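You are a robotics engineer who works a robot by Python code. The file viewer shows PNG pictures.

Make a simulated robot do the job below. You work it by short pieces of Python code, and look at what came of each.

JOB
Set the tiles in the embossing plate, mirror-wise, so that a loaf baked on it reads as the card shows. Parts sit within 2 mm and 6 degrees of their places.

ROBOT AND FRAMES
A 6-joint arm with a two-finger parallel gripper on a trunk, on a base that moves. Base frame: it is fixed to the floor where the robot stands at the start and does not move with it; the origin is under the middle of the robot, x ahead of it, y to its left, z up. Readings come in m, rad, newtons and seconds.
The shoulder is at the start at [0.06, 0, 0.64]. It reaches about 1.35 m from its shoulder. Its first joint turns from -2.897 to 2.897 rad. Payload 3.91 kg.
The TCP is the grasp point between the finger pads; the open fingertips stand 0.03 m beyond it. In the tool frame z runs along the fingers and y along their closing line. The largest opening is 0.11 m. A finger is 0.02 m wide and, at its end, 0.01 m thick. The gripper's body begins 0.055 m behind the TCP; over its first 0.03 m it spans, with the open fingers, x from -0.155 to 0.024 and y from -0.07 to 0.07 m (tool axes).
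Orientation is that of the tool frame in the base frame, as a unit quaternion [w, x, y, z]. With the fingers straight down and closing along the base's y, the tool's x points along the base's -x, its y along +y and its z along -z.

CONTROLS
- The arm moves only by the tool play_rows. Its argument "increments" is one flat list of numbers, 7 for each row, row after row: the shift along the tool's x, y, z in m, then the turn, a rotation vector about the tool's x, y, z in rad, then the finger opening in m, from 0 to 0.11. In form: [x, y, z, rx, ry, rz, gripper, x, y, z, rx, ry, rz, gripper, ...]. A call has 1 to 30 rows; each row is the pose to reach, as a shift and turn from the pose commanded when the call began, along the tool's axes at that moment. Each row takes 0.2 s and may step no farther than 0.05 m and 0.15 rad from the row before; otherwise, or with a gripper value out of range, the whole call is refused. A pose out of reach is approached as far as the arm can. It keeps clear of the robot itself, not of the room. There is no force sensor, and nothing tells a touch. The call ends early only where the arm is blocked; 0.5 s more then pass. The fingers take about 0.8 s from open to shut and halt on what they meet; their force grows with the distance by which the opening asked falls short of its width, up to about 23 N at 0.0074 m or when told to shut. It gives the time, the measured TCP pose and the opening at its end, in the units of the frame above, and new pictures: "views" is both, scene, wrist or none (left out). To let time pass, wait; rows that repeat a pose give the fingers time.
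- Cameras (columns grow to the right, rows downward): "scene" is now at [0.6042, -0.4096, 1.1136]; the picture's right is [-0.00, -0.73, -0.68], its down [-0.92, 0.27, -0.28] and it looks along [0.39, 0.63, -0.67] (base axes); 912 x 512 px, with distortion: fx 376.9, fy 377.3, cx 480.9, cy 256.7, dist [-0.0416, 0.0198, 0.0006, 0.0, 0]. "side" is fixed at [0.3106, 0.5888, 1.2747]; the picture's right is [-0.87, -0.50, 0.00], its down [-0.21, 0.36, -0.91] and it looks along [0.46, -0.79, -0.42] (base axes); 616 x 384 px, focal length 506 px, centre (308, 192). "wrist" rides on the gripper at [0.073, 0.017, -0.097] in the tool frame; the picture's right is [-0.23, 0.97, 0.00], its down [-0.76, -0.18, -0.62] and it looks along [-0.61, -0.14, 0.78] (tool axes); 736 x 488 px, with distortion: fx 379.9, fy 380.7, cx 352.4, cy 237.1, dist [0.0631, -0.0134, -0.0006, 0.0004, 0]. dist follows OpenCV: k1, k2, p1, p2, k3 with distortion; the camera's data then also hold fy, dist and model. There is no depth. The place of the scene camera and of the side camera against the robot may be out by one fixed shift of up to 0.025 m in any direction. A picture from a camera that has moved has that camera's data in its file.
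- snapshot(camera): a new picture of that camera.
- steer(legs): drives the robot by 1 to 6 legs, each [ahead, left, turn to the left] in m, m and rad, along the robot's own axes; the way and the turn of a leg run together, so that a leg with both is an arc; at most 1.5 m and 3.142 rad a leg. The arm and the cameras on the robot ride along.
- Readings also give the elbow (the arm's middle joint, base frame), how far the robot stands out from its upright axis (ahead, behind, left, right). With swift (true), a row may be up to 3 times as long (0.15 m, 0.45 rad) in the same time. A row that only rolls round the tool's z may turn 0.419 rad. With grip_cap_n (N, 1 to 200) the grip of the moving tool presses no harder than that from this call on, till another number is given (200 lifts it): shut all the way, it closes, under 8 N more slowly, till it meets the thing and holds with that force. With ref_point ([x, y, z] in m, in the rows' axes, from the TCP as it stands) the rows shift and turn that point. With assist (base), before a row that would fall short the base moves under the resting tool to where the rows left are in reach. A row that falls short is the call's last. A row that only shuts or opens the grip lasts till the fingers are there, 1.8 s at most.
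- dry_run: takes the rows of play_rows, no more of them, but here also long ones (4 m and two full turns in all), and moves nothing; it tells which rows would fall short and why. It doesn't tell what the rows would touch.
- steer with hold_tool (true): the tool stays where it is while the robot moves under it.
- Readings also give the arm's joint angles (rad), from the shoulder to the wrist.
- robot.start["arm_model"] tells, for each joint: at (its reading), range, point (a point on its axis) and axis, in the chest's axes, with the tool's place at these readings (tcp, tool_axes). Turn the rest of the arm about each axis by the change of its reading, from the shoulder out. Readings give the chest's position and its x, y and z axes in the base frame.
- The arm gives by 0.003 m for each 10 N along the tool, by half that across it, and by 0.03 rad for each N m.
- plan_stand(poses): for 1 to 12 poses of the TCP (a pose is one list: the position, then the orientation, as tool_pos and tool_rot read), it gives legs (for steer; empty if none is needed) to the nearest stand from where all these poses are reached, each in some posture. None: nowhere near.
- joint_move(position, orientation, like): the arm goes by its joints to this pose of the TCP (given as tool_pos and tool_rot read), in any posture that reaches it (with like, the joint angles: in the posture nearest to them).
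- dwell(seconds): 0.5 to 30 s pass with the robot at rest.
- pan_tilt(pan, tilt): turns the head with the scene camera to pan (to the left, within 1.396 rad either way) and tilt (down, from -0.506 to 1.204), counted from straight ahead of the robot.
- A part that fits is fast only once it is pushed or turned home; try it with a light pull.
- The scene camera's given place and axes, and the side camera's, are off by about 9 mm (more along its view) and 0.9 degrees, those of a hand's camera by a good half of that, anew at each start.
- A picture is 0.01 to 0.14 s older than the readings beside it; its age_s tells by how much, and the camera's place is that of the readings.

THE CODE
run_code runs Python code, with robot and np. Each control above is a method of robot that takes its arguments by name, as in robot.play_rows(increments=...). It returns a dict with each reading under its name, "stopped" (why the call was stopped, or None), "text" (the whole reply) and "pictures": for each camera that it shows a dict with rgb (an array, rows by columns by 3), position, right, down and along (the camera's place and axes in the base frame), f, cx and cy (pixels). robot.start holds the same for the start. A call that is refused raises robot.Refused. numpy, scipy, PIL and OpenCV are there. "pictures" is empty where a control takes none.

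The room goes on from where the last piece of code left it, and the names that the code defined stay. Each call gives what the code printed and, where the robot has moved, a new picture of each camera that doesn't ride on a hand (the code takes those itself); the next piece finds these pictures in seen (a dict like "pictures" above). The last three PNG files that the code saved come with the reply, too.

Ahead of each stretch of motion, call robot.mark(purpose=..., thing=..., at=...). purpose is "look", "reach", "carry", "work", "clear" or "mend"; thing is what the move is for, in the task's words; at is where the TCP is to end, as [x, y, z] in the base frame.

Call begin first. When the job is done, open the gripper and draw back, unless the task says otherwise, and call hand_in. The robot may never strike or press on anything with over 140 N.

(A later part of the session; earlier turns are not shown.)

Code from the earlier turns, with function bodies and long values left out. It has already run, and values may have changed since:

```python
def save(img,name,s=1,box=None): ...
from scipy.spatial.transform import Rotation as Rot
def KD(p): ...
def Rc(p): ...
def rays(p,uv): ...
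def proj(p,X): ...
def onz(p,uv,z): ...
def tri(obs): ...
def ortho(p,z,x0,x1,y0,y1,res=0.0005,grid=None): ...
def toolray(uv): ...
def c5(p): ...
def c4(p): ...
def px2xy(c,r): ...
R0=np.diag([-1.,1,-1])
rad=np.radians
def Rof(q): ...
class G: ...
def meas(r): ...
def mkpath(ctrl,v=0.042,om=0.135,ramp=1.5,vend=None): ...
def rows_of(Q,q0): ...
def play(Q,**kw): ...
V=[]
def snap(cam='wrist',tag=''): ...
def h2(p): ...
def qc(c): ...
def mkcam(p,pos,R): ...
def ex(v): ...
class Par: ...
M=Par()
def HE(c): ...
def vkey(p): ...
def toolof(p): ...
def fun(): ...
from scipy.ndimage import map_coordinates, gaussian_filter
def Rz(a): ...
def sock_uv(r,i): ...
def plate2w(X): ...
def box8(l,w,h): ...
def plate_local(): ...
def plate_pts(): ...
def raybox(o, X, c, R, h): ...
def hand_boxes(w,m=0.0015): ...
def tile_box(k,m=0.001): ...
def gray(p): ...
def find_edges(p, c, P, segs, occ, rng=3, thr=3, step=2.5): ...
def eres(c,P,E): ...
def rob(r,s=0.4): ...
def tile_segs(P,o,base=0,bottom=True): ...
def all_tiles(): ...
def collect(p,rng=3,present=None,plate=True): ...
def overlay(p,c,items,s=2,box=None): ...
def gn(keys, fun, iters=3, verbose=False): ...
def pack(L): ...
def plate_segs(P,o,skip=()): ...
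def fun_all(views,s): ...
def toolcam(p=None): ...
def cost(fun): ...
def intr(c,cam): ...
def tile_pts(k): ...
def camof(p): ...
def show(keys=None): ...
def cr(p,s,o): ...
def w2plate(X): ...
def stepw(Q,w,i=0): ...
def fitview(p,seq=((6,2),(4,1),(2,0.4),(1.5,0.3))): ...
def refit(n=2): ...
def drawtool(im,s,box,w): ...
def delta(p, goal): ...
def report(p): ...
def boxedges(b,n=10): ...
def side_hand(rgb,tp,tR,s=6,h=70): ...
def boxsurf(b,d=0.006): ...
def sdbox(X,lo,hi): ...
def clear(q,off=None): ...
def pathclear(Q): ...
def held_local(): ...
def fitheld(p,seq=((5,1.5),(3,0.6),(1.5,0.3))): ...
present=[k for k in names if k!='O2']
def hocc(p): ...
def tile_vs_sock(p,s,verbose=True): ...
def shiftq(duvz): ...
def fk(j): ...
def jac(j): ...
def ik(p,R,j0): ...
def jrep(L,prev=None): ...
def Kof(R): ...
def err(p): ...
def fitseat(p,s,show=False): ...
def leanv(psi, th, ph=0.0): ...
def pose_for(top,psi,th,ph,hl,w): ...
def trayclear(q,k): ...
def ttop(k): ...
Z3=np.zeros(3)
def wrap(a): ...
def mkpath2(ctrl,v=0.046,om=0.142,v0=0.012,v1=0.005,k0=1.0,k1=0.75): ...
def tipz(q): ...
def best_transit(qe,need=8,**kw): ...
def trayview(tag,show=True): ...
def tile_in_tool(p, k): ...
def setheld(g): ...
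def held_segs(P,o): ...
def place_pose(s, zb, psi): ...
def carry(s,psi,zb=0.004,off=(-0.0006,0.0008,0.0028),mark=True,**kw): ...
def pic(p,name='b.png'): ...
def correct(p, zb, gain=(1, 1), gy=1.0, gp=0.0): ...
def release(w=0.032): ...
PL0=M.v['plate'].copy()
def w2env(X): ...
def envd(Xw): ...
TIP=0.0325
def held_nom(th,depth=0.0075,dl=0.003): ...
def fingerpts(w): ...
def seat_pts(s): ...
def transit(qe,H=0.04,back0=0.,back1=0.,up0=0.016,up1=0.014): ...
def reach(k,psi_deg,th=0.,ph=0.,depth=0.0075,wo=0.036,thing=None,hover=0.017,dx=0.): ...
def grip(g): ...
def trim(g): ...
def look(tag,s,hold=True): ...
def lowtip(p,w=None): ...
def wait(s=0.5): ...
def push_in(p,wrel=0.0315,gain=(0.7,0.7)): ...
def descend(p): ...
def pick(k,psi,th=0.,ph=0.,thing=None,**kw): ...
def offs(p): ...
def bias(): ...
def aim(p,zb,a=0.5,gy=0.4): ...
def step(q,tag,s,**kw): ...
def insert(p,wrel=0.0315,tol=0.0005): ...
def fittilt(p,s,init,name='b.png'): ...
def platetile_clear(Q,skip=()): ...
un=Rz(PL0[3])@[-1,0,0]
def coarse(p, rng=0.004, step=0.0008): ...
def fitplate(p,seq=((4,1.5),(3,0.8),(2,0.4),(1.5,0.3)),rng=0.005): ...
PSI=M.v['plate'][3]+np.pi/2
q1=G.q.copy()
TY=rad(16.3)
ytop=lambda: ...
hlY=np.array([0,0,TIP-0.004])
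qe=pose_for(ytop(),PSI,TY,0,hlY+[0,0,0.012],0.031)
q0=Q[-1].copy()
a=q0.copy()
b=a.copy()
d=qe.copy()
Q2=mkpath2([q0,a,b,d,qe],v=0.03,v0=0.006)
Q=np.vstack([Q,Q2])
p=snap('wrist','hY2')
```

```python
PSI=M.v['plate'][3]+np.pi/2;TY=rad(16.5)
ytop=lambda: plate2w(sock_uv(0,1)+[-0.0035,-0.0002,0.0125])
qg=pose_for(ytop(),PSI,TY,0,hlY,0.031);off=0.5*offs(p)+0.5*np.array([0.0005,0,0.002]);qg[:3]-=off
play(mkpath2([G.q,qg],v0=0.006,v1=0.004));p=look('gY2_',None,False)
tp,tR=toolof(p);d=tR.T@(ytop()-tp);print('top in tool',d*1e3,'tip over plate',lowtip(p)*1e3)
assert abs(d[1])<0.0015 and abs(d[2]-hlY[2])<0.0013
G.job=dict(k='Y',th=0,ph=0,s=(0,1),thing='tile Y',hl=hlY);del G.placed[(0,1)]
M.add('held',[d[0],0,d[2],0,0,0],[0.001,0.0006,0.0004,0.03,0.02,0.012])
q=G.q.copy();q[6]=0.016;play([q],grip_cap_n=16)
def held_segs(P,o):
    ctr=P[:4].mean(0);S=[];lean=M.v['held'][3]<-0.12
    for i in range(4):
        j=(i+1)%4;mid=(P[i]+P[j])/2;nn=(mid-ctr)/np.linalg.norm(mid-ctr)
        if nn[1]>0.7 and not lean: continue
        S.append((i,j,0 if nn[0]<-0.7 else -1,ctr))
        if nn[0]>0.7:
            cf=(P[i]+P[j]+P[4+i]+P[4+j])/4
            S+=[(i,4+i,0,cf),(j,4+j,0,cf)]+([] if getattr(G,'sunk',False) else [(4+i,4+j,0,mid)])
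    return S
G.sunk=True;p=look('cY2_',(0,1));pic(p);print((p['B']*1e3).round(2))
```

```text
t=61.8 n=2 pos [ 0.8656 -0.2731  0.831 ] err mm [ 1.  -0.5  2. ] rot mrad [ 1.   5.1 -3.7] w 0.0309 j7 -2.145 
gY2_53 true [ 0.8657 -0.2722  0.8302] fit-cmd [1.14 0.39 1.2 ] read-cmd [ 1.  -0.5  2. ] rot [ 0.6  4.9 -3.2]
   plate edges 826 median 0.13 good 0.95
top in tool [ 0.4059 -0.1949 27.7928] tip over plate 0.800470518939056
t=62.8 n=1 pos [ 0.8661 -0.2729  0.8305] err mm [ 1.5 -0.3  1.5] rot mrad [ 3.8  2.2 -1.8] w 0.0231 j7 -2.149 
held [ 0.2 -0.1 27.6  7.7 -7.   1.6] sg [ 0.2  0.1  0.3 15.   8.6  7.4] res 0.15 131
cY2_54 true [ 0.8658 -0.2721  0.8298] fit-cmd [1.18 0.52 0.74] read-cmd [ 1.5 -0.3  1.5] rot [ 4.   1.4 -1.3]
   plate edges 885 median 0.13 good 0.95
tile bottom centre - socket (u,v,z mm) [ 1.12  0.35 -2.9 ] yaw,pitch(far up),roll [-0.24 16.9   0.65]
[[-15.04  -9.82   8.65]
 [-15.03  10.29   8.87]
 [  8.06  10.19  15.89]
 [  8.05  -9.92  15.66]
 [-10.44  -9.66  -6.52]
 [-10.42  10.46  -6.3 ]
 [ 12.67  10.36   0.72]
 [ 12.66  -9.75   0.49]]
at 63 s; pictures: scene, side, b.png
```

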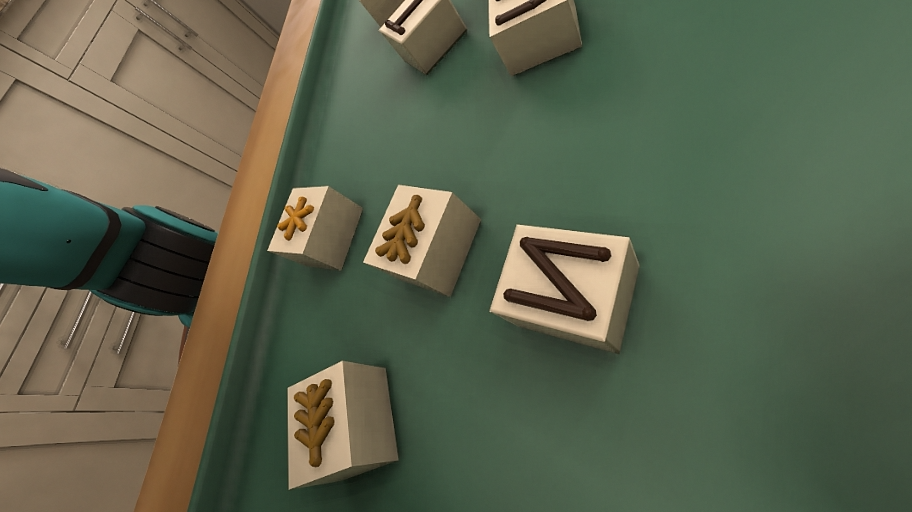

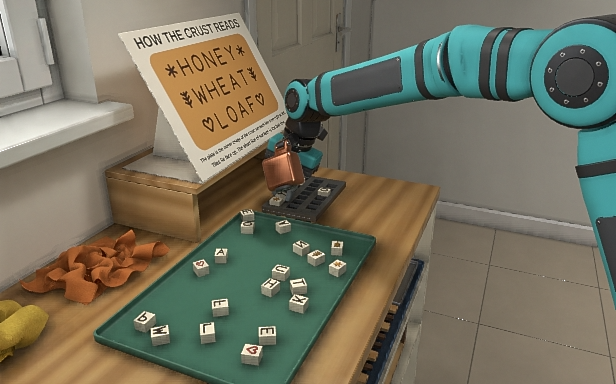

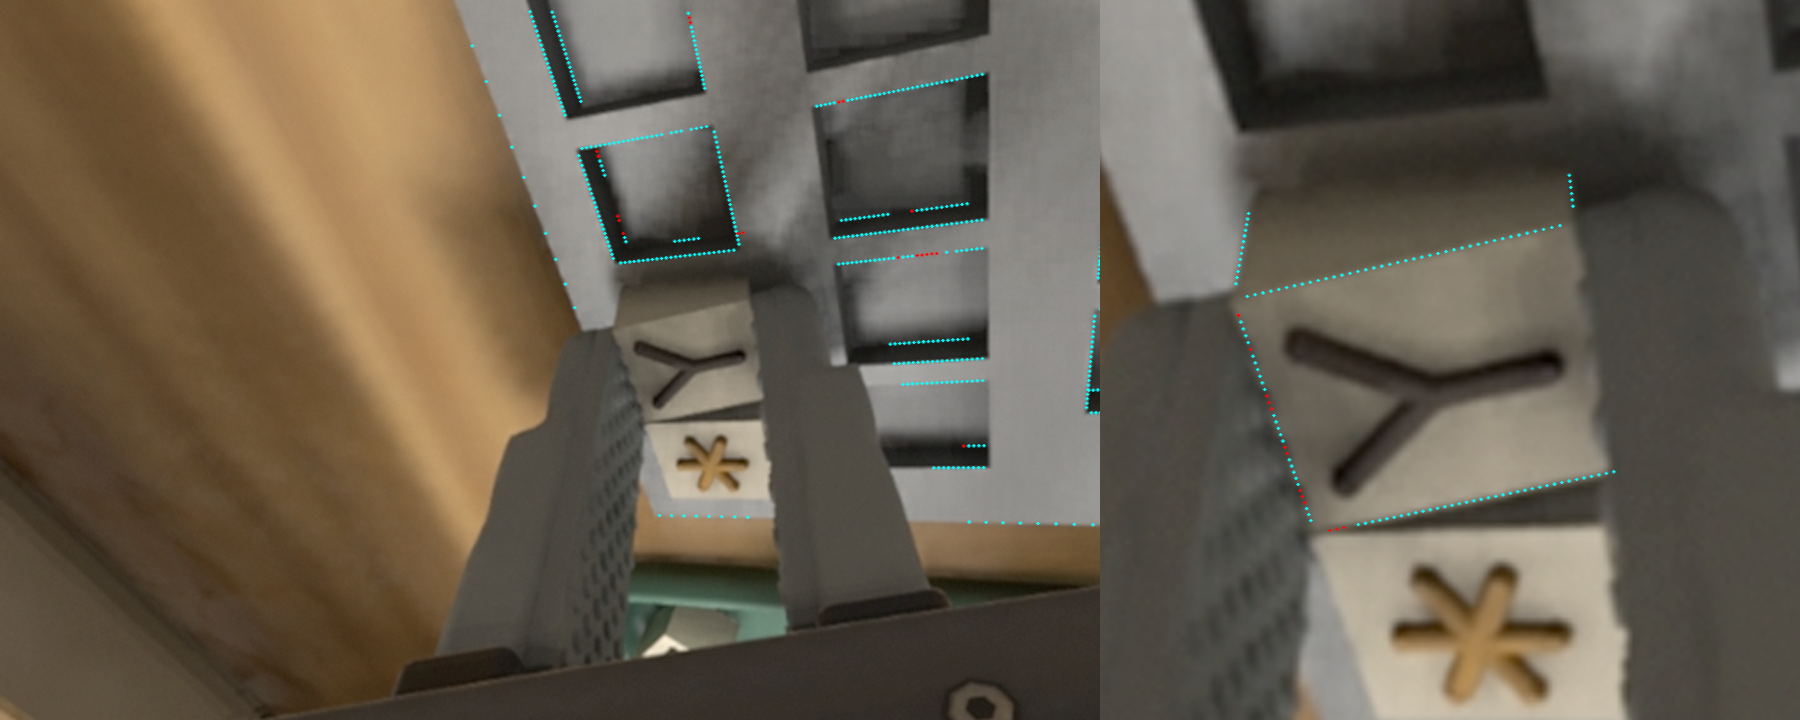

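```python
HT=0.0167
def held_ref(su,sv,cfg=1):
    # point of the tile's bottom, in the tool frame; su,sv=-1,0,1 along the plate's up and left (cfg=1: tool y points to the robot)
    h=M.v['held'];return h[:3]+ex(h[3:])@[-cfg*sv*0.010,-cfg*su*0.012,HT]
def tile_cmd(s,su,sv,uvz,pitch,roll,off,yaw=0.):
    # pitch: far end up; roll: left side up (deg)
    cfg=G.job.get('cfg',1);h=M.v['held'];psi=M.v['plate'][3]+cfg*np.pi/2+h[5]+yaw
    Rt_=Rz(M.v['plate'][3])@ex([rad(roll),-rad(pitch),0])@Rz(-M.v['plate'][3])@Rz(psi-h[5])@R0@ex(h[3:]).T
    # split into lean and yaw
    z=-Rt_[:,2];ax=np.cross([0,0,1.],z);n=np.linalg.norm(ax);lv=ax/max(n,1e-12)*np.arctan2(n,z[2])
    Y=ex(lv).T@Rt_@R0;ps=np.arctan2(Y[1,0],Y[0,0]);ps+=2*np.pi*np.round((psi-ps)/(2*np.pi))
    q=np.r_[0,0,0,ps,lv[:2],G.q[6]];q[:3]=plate2w(sock_uv(*s)+np.array(uvz)*1e-3)-Rof(q)@held_ref(su,sv,cfg)-off;return q
def refpos(p,s,su,sv):
    tp,tR=toolof(p);return (w2plate(tp+tR@held_ref(su,sv,G.job.get('cfg',1)))-sock_uv(*s))*1e3
M.pr['held'][0][:]=M.v['held'];M.pr['held'][1][:]=[0.001,0.0004,0.0002,0.02,0.02,0.01]
print('low edge now',refpos(p,(0,1),-1,0))
off=0.7*offs(p)+0.3*np.array([0.0008,0,0.002])
print('check',tile_cmd((0,1),-1,0,refpos(p,(0,1),-1,0),16.9,0.65,offs(p))-G.q)
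Q=[tile_cmd((0,1),-1,0,a,b,0.3,off) for a,b in (((-10.7,0.2,-5.2),16),((-11.2,0.1,-3.7),13),((-11.6,0,-2.8),10),((-11.8,0,-2.4),8))]
print(pathclear(np.array(Q)));play(Q)
p=look('mY_',(0,1));pic(p);print('low edge',refpos(p,(0,1),-1,0),'high edge',refpos(p,(0,1),1,0))
```

```text
low edge now [-10.1178   0.4098  -7.1996]
check [-0.      0.     -0.      0.0006  0.0041  0.0013  0.    ]
(20.5, 'body')
t=64.0 n=4 pos [ 0.8692 -0.2729  0.8342] err mm [-0.9 -1.1  1.1] rot mrad [ 2.4  0.3 -1.7] w 0.0231 j7 -2.075 
held [ 0.3 -0.  27.5 -0.7 -0.1  4.2] sg [ 0.1  0.1  0.2 12.7  8.2  6.8] res 0.15 126
mY_55 true [ 0.8716 -0.2711  0.8339] fit-cmd [1.49 0.65 0.8 ] read-cmd [-0.9 -1.1  1.1] rot [ 2.5 -1.2 -6.4]
   plate edges 855 median 0.13 good 0.94
tile bottom centre - socket (u,v,z mm) [ 0.28  0.1  -0.21] yaw,pitch(far up),roll [-0.56  7.6   0.06]
low edge [-11.5001   0.2193  -2.6374] high edge [12.2877 -0.0117  0.5384]
at 64 s; pictures: scene, side, b.png
```

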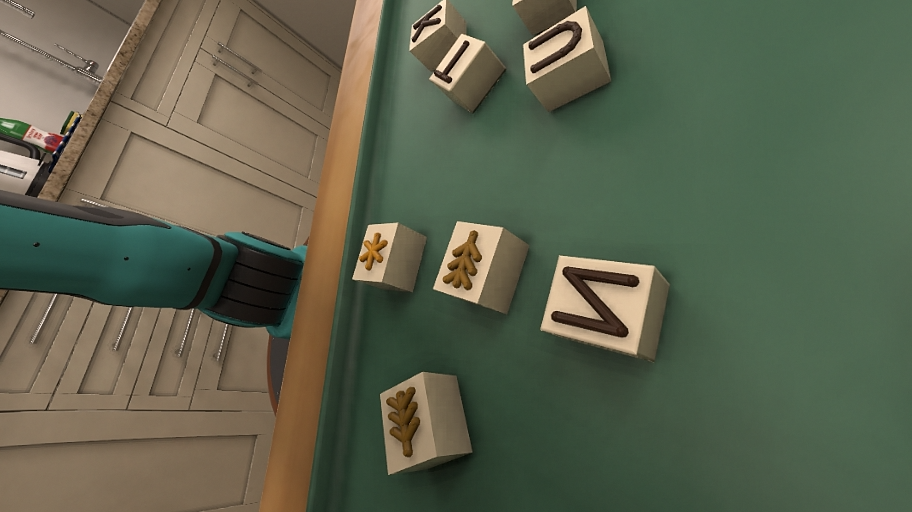

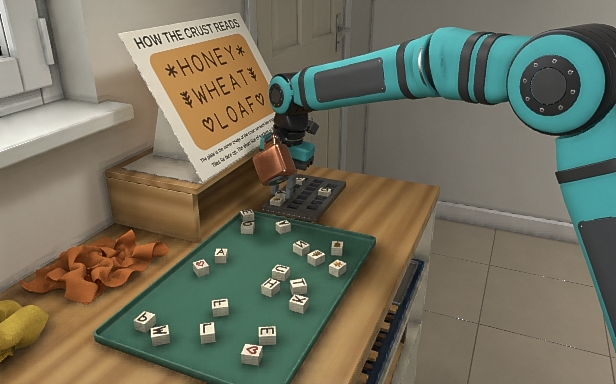

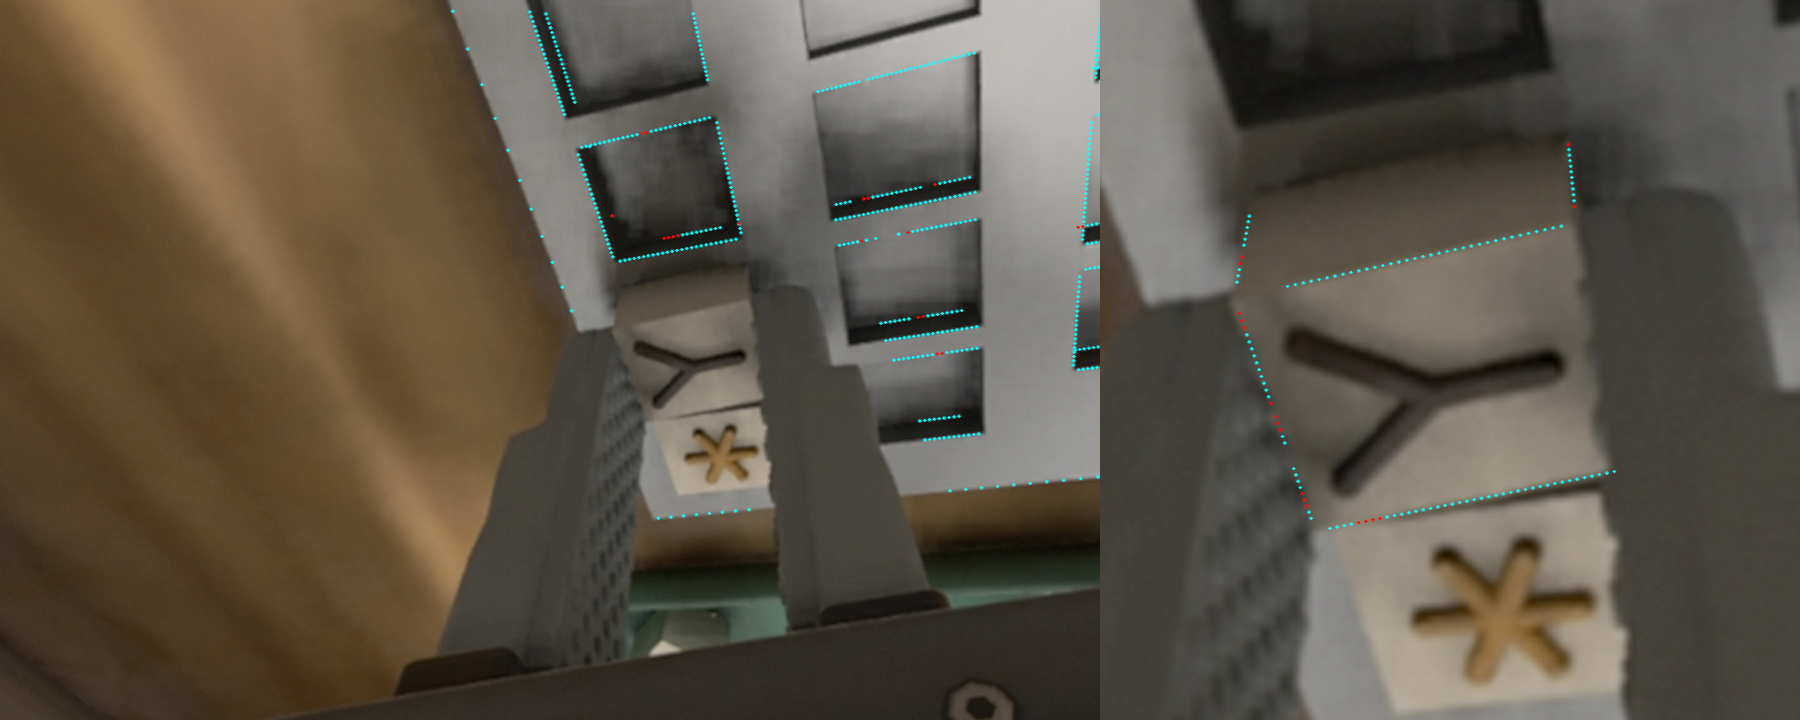

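```python
off=0.7*offs(p)+0.3*np.array([0.0008,0,0.002])
Q=[tile_cmd((0,1),-1,0,a,b,0.0,off,0.003) for a,b in (((-12.8,0,-2.3),7),((-12.9,0,-2.6),4),((-12.7,0,-4.0),1.5),((-12.2,0,-5.6),0))]
print(pathclear(np.array(Q)));play(Q)
p=look('mY_',(0,1));pic(p);print('low edge',refpos(p,(0,1),-1,0),'high edge',refpos(p,(0,1),1,0))
```

```text
(7.0, 'body')
t=65.2 n=4 pos [ 0.8748 -0.2703  0.83  ] err mm [-0.7  0.6  1.4] rot mrad [ 3.  -1.9  0.3] w 0.0231 j7 -2.044 
held [  0.2  -0.1  27.5   4.4 -10.1   0.3] sg [ 0.1  0.1  0.2 13.4  8.   6.8] res 0.12 125
mY_56 true [ 0.877  -0.2702  0.8302] fit-cmd [1.51 0.66 1.58] read-cmd [-0.7  0.6  1.4] rot [ 0.7 -1.1 -5.4]
   plate edges 802 median 0.17 good 0.95
tile bottom centre - socket (u,v,z mm) [ 0.3   0.45 -4.32] yaw,pitch(far up),roll [0.09 0.37 0.61]
low edge [-11.6914   0.4382  -5.2424] high edge [12.308   0.4746 -5.089 ]
at 65 s; pictures: scene, side, b.png
```

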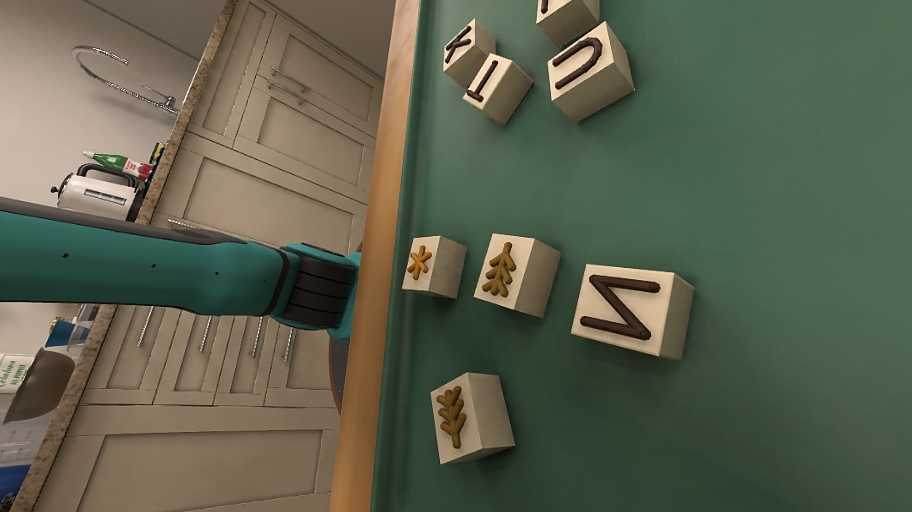

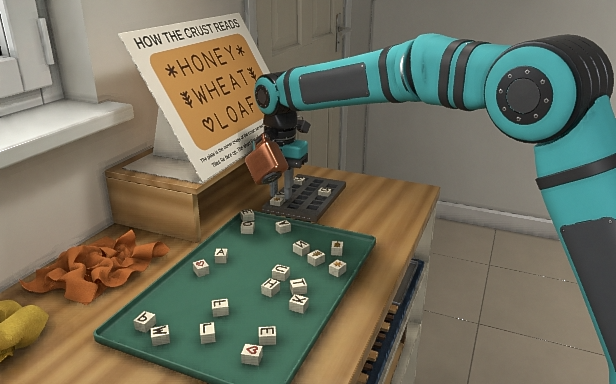

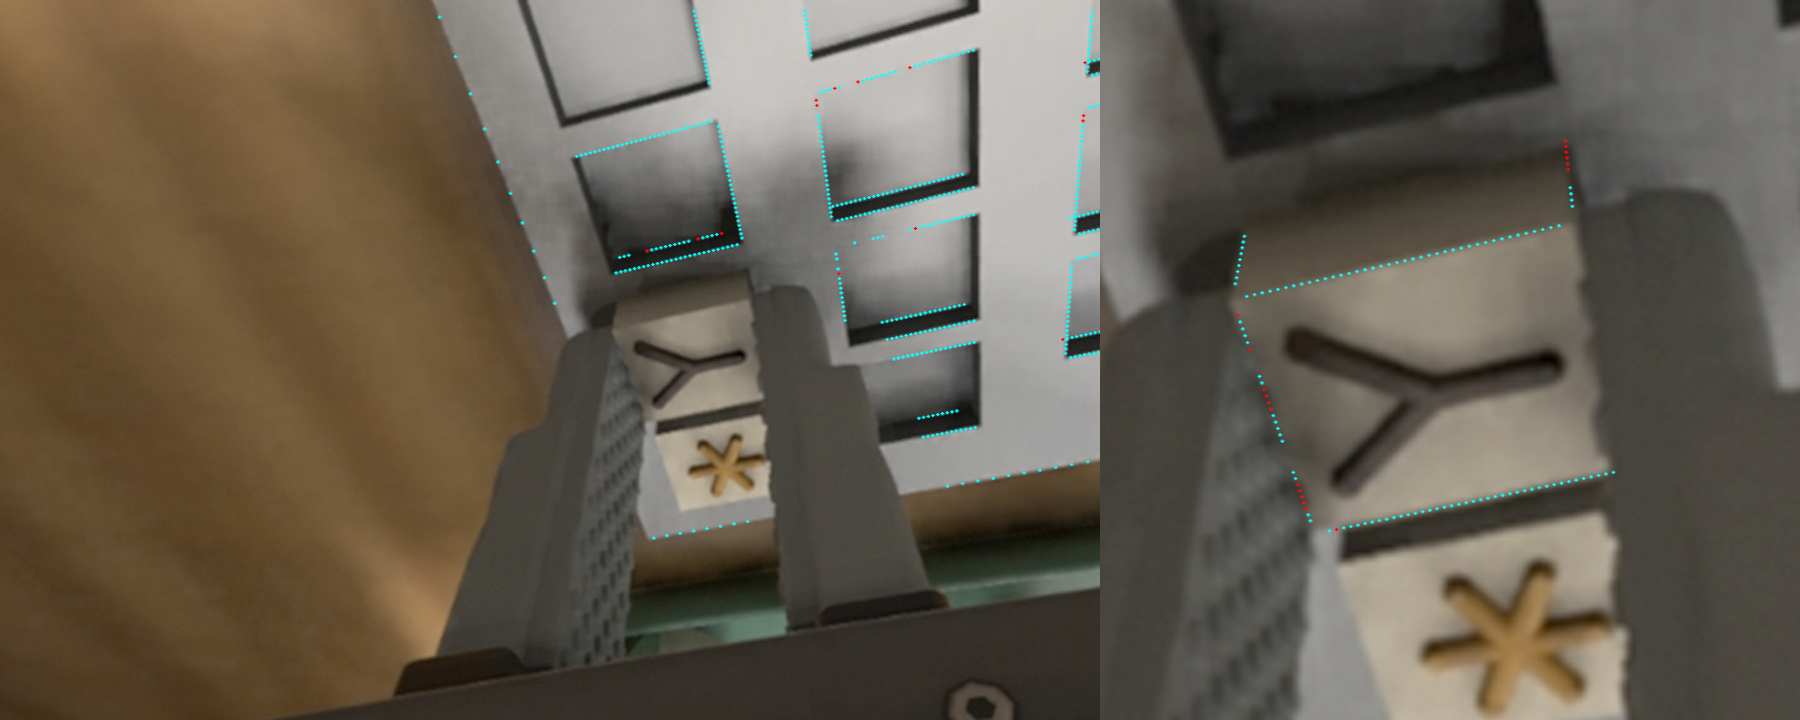

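```python
def look(tag,s,hold=True):
    p=snap('wrist',tag+str(len(V)));p['tiles']=[];p['placed']=tuple(G.placed)
    if hold: fitheld(p,((3,1),(2,0.6),(1.5,0.3)))
    k=vkey(p);M.v[k][:3]=-coarse(p,0.004);M.pr[k][1][:]=[.002,.002,.0008,.003,.003,.006]
    fitview(p,((4,1.5),(3,0.8),(2,0.4),(1.5,0.3)));report(p)
    r=abs(eres(camof(p),plate_pts(),p['Ep']));p['res']=np.median(r);print('   plate edges',len(r),'median',p['res'].round(2),'good',(r<0.5).mean().round(2),'sg mm',(M.sg[k][:3]*1e3).round(2))
    assert p['res']<0.25
    if hold: p['B'],p['ang']=tile_vs_sock(p,s)
    return p
def sync_plate(L):
    # move the plate model so that the vision poses agree on average with readings and commands
    e=np.mean([toolof(a)[0]-(0.5*a['tp']+0.5*(a['q'][:3]+[-0.0002,0.0002,0])) for a in L],0);e[2]=0
    ey=np.mean([Rot.from_matrix(toolof(a)[1]@a['tR'].T).as_rotvec()[2] for a in L]);c=L[-1]['tp'].copy()
    P=M.v['plate'];P[:3]=c+Rz(-ey)@(P[:3]-c)-e;P[3]-=ey
    print('plate now from start (mm, deg)',(w2env(P[:3])[:2]*1e3).round(1),np.degrees(P[3]-PL0[3]).round(2))
r_=release(0.031);sync_plate([p,r_]);G.sunk=False
```

```text
t=66.0 n=1 pos [ 0.8752 -0.27    0.8301] err mm [-0.3  0.9  1.5] rot mrad [2.8 1.  0.3] w 0.0316 j7 -2.044 
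rY_57 true [ 0.8774 -0.2699  0.8302] fit-cmd [1.89 0.98 1.65] read-cmd [-0.3  0.9  1.5] rot [ 0.6  0.8 -5.4]
   plate edges 764 median 0.16 good 0.95 sg mm [0.06 0.07 0.14]
seat (0, 1) uvz mm [0.13 0.15 0.23] deg [0.3 0.  0.1] sg [0.1 0.3 0.6] 132
plate now from start (mm, deg) [-32.    0.7] 1.07
at 66 s; pictures: scene, side, b.png
```

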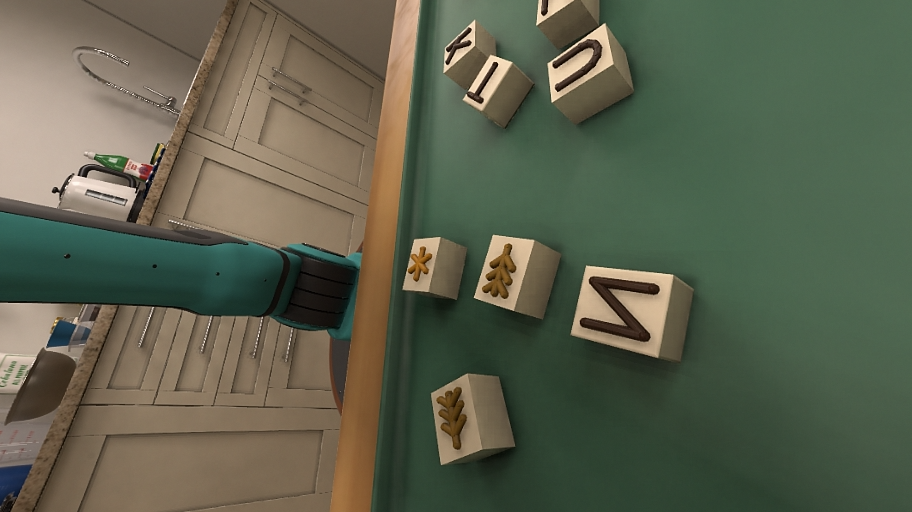

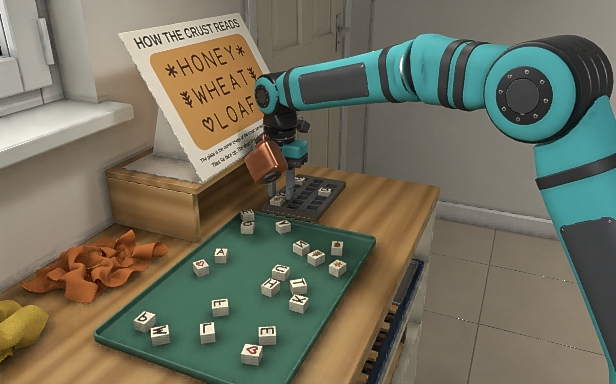

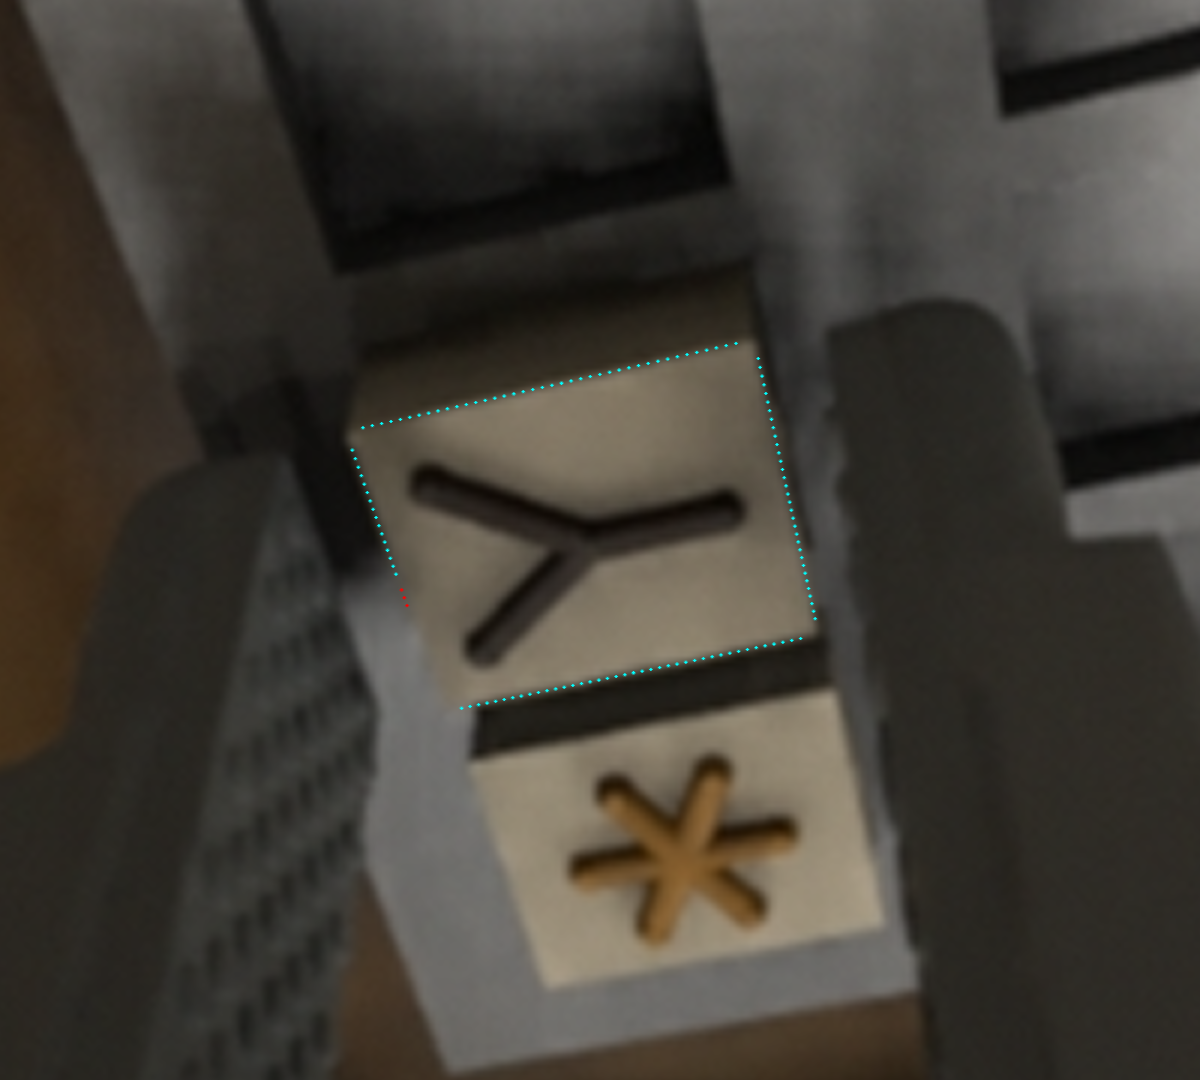

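```python
def grip(g):
    J=G.job;tp,tR=toolof(g);e=tR@(g['d']-J['hl']);el=g['d']-J['hl']
    assert abs(e[2])<0.002 and abs(el[0])<0.0026 and abs(el[1])<0.003,('off',e)
    hl=J['hl'].copy();J['hl']=hl*[1,0,1];setheld(g);q=G.q.copy();q[6]=0.016;play([q],grip_cap_n=16)
    c=snap('wrist','c'+J['k']);fitheld(c,((5,2),(3,1),(2,0.5),(1.5,0.3)));M.pr['held'][0][:]=M.v['held'];M.pr['held'][1][:]=[0.001,0.0004,0.00015,0.012,0.008,0.008]
    save(overlay(c,toolcam(),[(held_local(),c['Eh'])],4,(270,110,420,250)),'c.png')
    assert 0.0215<G.last['width']<0.0255
    present.remove(J['k']);return c
def descend(p):
    J=G.job;tp,tR=toolof(p);t=p['t'];psi=t[2]+np.pi/2;psi+=np.pi*np.round((J['psi']-psi)/np.pi)
    qg=pose_for(np.r_[t[:2],M.v['zt'][0]],psi,J['th'],J['ph'],J['hl'],G.q[6])
    off=tp-p['q'][:3];off[2]=0.3*off[2]+0.7*0.0019
    q=qg.copy();q[:3]-=off
    fr=trayclear(qg,J['k']);print('finger room',fr,'shelf',clear(qg,Z3));assert fr[0]>1.2 and clear(qg,Z3)[0]>2
    play(mkpath2([G.q,q],v0=0.008,v1=0.004))
    g=trayview('g'+J['k'],False);print('want',(J['hl']*1e3).round(2));return g
def pick(k,psi,ph=0.,thing=None,**kw):
    G.sunk=False
    p=reach(k,psi,0.,ph,thing=thing,**kw);g=descend(p)
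    tp,tR=toolof(g);e=tR@(g['d']-G.job['hl'])
    if abs(e[2])>0.0019 or np.hypot(*e[:2])>0.0025: g=trim(g)
    return grip(g)
OFF0=np.array([-0.0002,0.0002,0.0018]);TILT=6.
def corner_cmd(inward,z,tilt,off,yaw=0.):
    J=G.job;su,sv=J['su'],J['sv']
    return tile_cmd(J['s'],su,sv,(su*(12.25-inward-max(0,-z)*np.tan(rad(tilt))),sv*(10.25-inward-max(0,-z)*np.tan(rad(tilt))),z),-su*tilt,-sv*tilt,off,yaw)
def carry2(s,su,sv,cfg=1,**kw):
    J=G.job;J.update(s=s,su=su,sv=sv,cfg=cfg);G.off=OFF0.copy()
    qe=corner_cmd(1.2,3.0,TILT,OFF0)
    Q=best_transit(qe,need=10,**kw);assert pathclear(Q)[0]>2
    pc=platetile_clear(Q);print('fingers to set tiles',pc);assert pc>1.5
    robot.mark(purpose='carry',thing=J['thing'],at=[float(a) for a in corner_cmd(0.25,-5.5,0,Z3)[:3]])
    play(Q);p=look('p'+J['k']+'_',s);print('low corner',refpos(p,s,su,sv).round(2));return p
def yawoff(p): return Rot.from_matrix(toolof(p)[1]@Rof(p['q']).T).as_rotvec()[2]
def seat_in(p,stop=False):
    J=G.job;s=J['s'];off=offs(p).copy();off[2]=0.4*off[2]+0.6*OFF0[2]
    rd=p['tp']-p['q'][:3];off[:2]-=0.25*(rd[:2]-OFF0[:2]);yw=-0.5*yawoff(p)
    Q=[corner_cmd(a,z,t,off,yw) for a,z,t in ((1.1,0.5,TILT),(1.0,-1.4,TILT),(-0.5,-1.7,TILT),(-0.8,-2.6,4),(-0.6,-4.0,2),(0.0,-5.6,0))]
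    assert pathclear(np.array(Q))[0]>2
    play(Q);G.sunk=True;h0=M.v['held'].copy();M.pr['held'][1][:]=[0.001,0.0004,0.0005,0.03,0.05,0.008]
    i=look('i'+J['k']+'_',s);pic(i,'a.png');G.p=i
    dh=(M.v['held']-h0)*1e3;print('slip in grip',dh.round(1),'edge points',len(i['Eh']))
    assert i['B'][4:,2].max()<-0.0025 and max(abs(i['ang']))<2.5 and abs(dh[2])<0.8 and abs(dh[0])<0.8 and len(i['Eh'])>70,'not in'
    return i
def finish(i):
    r=release(0.031);s=r['seat'];sync_plate([i,r])
    assert s is not None and np.all(abs(s[:2])<0.0009) and abs(s[2])<0.0014 and np.all(abs(np.degrees(s[3:]))<2.5),'seat'
    return r
c=pick('E2',126,thing='tile E')
p=carry2((0,2),-1,-1);pic(p)
```

```text
transit rows 14 clear mid (27.1, 'body') all (7.9, 'body') back (0, 0)
t=69.9 n=14 pos [0.6423 0.1159 0.8424] err mm [-2.3 -2.   3.5] rot mrad [ 0.   4.5 -6.4] w 0.0365 j7 -1.997 
hE2_58 true [0.6439 0.1155 0.841 ] fit-cmd [-0.73 -2.4   2.08] read-cmd [-2.3 -2.   3.5] rot [ 0.6  3.8 -5.3]
E2 moved vs map mm/deg [-0.  -0.   0.1] top in tool [-3.22 -2.1  41.59] n 175 res 0.07
finger room (13.3, 'he2') shelf (221.4, 'wcam')
t=70.9 n=3 pos [0.6439 0.1201 0.8251] err mm [-0.4 -1.6  2.7] rot mrad [0.9 6.3 2.5] w 0.0365 j7 -1.998 
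gE2_59 true [0.6441 0.1201 0.824 ] fit-cmd [-0.23 -1.66  1.55] read-cmd [-0.4 -1.6  2.7] rot [-0.9  5.7  2.2]
E2 moved vs map mm/deg [-0.  -0.   0.1] top in tool [ 0.38  0.67 24.6 ] n 186 res 0.08
want [ 0.  0. 25.]
held prior [ 0.4  0.  24.6  5.1  2.7  0. ]
t=71.7 n=1 pos [0.6422 0.1207 0.8248] err mm [-2.1 -1.   2.4] rot mrad [ 4.5 -0.   2.5] w 0.0233 j7 -2.0 
held [ 0.2 -0.  24.6  4.5  3.3 -4. ] sg [ 0.1  0.1  0.1 11.6  4.5  6.4] res 0.11 176
transit rows 15 clear mid (32.3, 'body') all (16.0, 'body') back (0, 0)
fingers to set tiles 5.5
t=75.9 n=15 pos [ 0.8754 -0.3003  0.8372] err mm [-0.7 -0.5  1.8] rot mrad [5.  0.1 0.4] w 0.0233 j7 -2.149 
held [ 0.3  0.1 24.5  5.8  5.8 -3.5] sg [0.1 0.1 0.1 9.3 5.  5.4] res 0.15 135
pE2_61 true [ 0.8764 -0.3006  0.837 ] fit-cmd [ 0.29 -0.81  1.57] read-cmd [-0.7 -0.5  1.8] rot [4.7 0.7 0.4]
   plate edges 918 median 0.11 good 0.95 sg mm [0.07 0.06 0.1 ]
tile bottom centre - socket (u,v,z mm) [ 0.99 -0.23  5.94] yaw,pitch(far up),roll [-0.35  6.06  6.12]
low corner [-10.8  -10.     2.77]
at 76 s; pictures: scene, side, a.png, c.png, b.png
```

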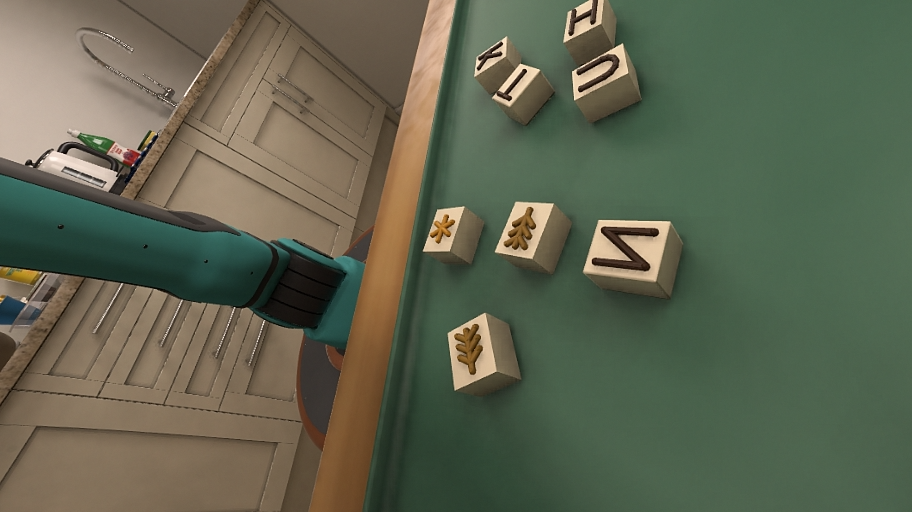

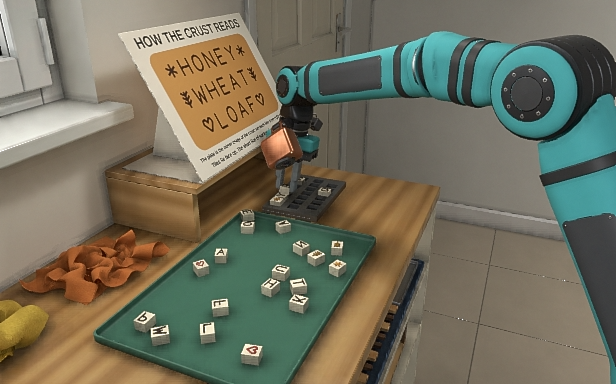

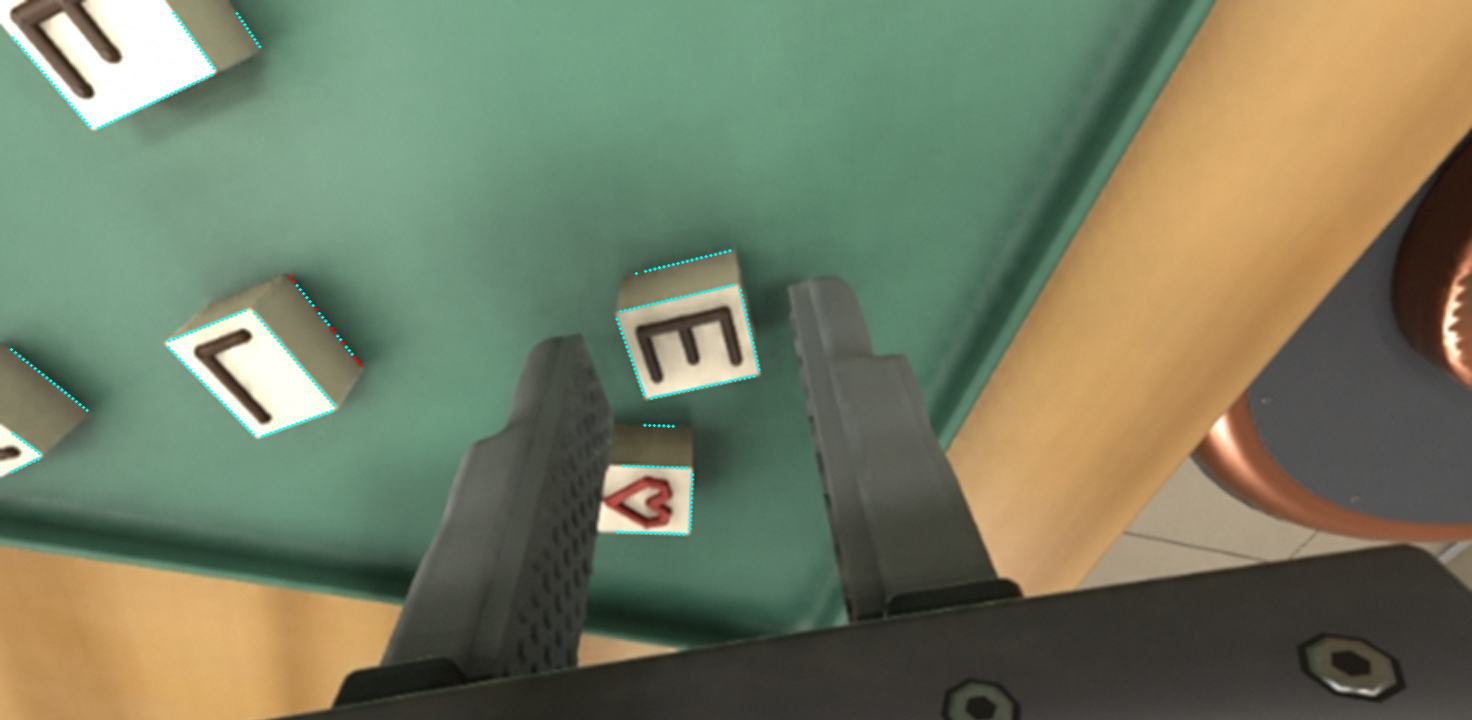

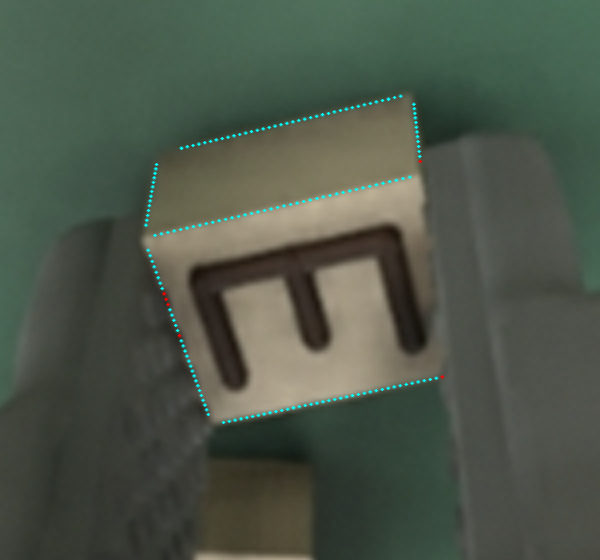

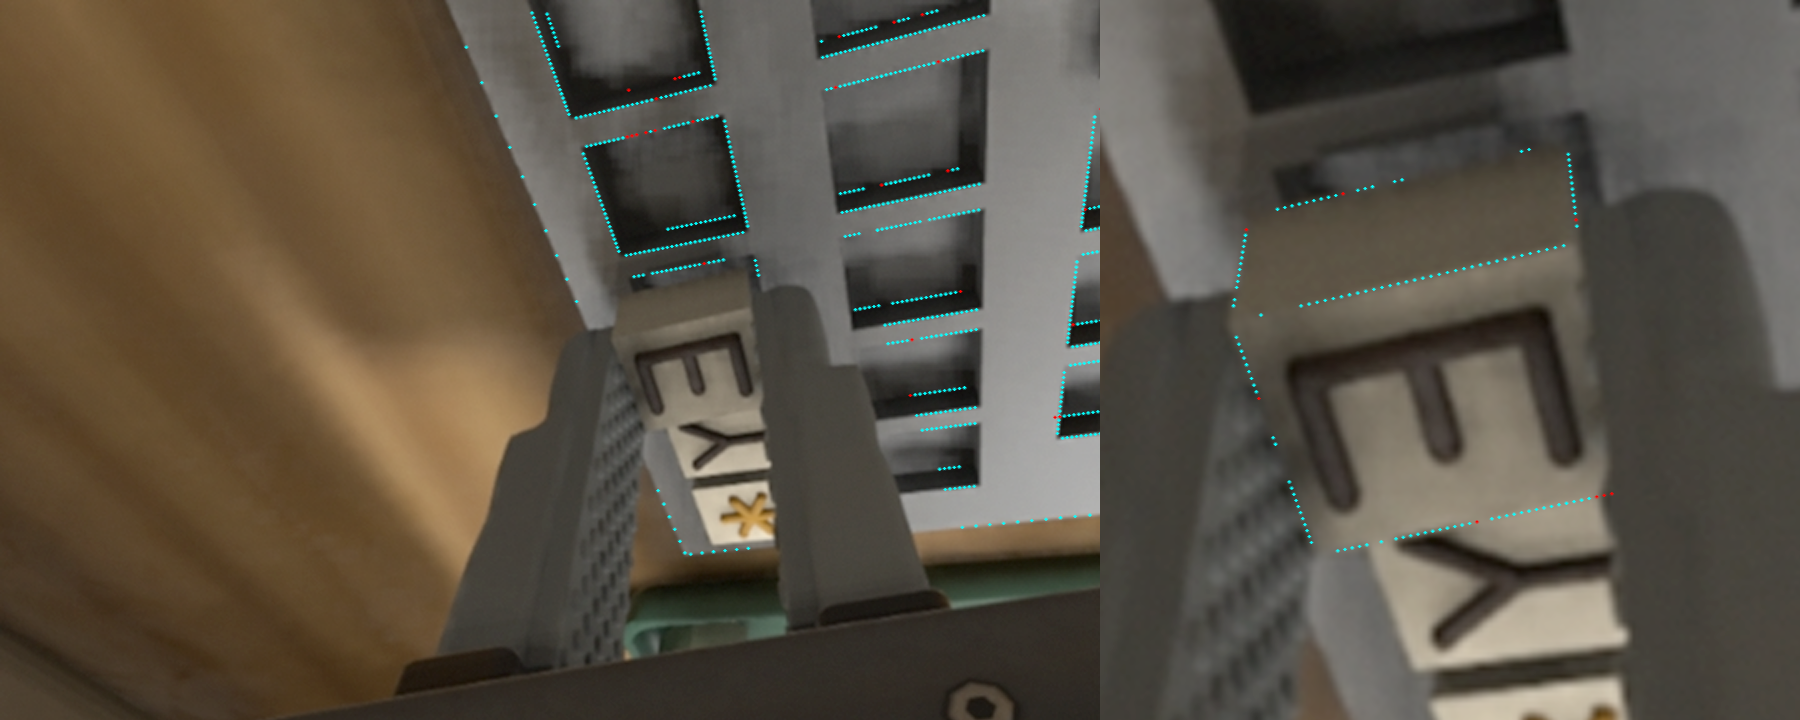

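```python
i_=seat_in(p);r_=finish(i_)
```

```text
t=77.7 n=6 pos [ 0.8773 -0.2955  0.8256] err mm [-1.  -0.2  0.6] rot mrad [-2.3 -3.5 -0.1] w 0.0233 j7 -2.065 
held [ 0.3  0.  24.5  1.7 -2.6 -5.5] sg [ 0.2  0.1  0.4 14.2  9.4  6.2] res 0.1 123
iE2_62 true [ 0.8785 -0.2954  0.8259] fit-cmd [ 0.21 -0.06  0.91] read-cmd [-1.  -0.2  0.6] rot [-1.9 -4.  -0.4]
   plate edges 825 median 0.15 good 0.97 sg mm [0.05 0.06 0.13]
tile bottom centre - socket (u,v,z mm) [-0.24  0.35 -5.46] yaw,pitch(far up),roll [ 0.08 -0.02  0.34]
slip in grip [ 0.  -0.  -0.1 -4.  -8.4 -2. ] edge points 123
t=78.4 n=1 pos [ 0.8796 -0.2949  0.8271] err mm [1.3 0.4 2.1] rot mrad [-4.   0.6  2.8] w 0.0311 j7 -2.063 
rE2_63 true [ 0.879  -0.294   0.8262] fit-cmd [0.65 1.33 1.2 ] read-cmd [1.3 0.4 2.1] rot [-3.9  1.   0.3]
   plate edges 835 median 0.15 good 0.97 sg mm [0.05 0.06 0.14]
seat (0, 2) uvz mm [0.17 0.   0.49] deg [ 0.1 -0.   0.2] sg [0.1 0.3 0.5] 139
plate now from start (mm, deg) [-32.4   0.3] 1.15
at 78 s; pictures: scene, side, a.png, b.png
```

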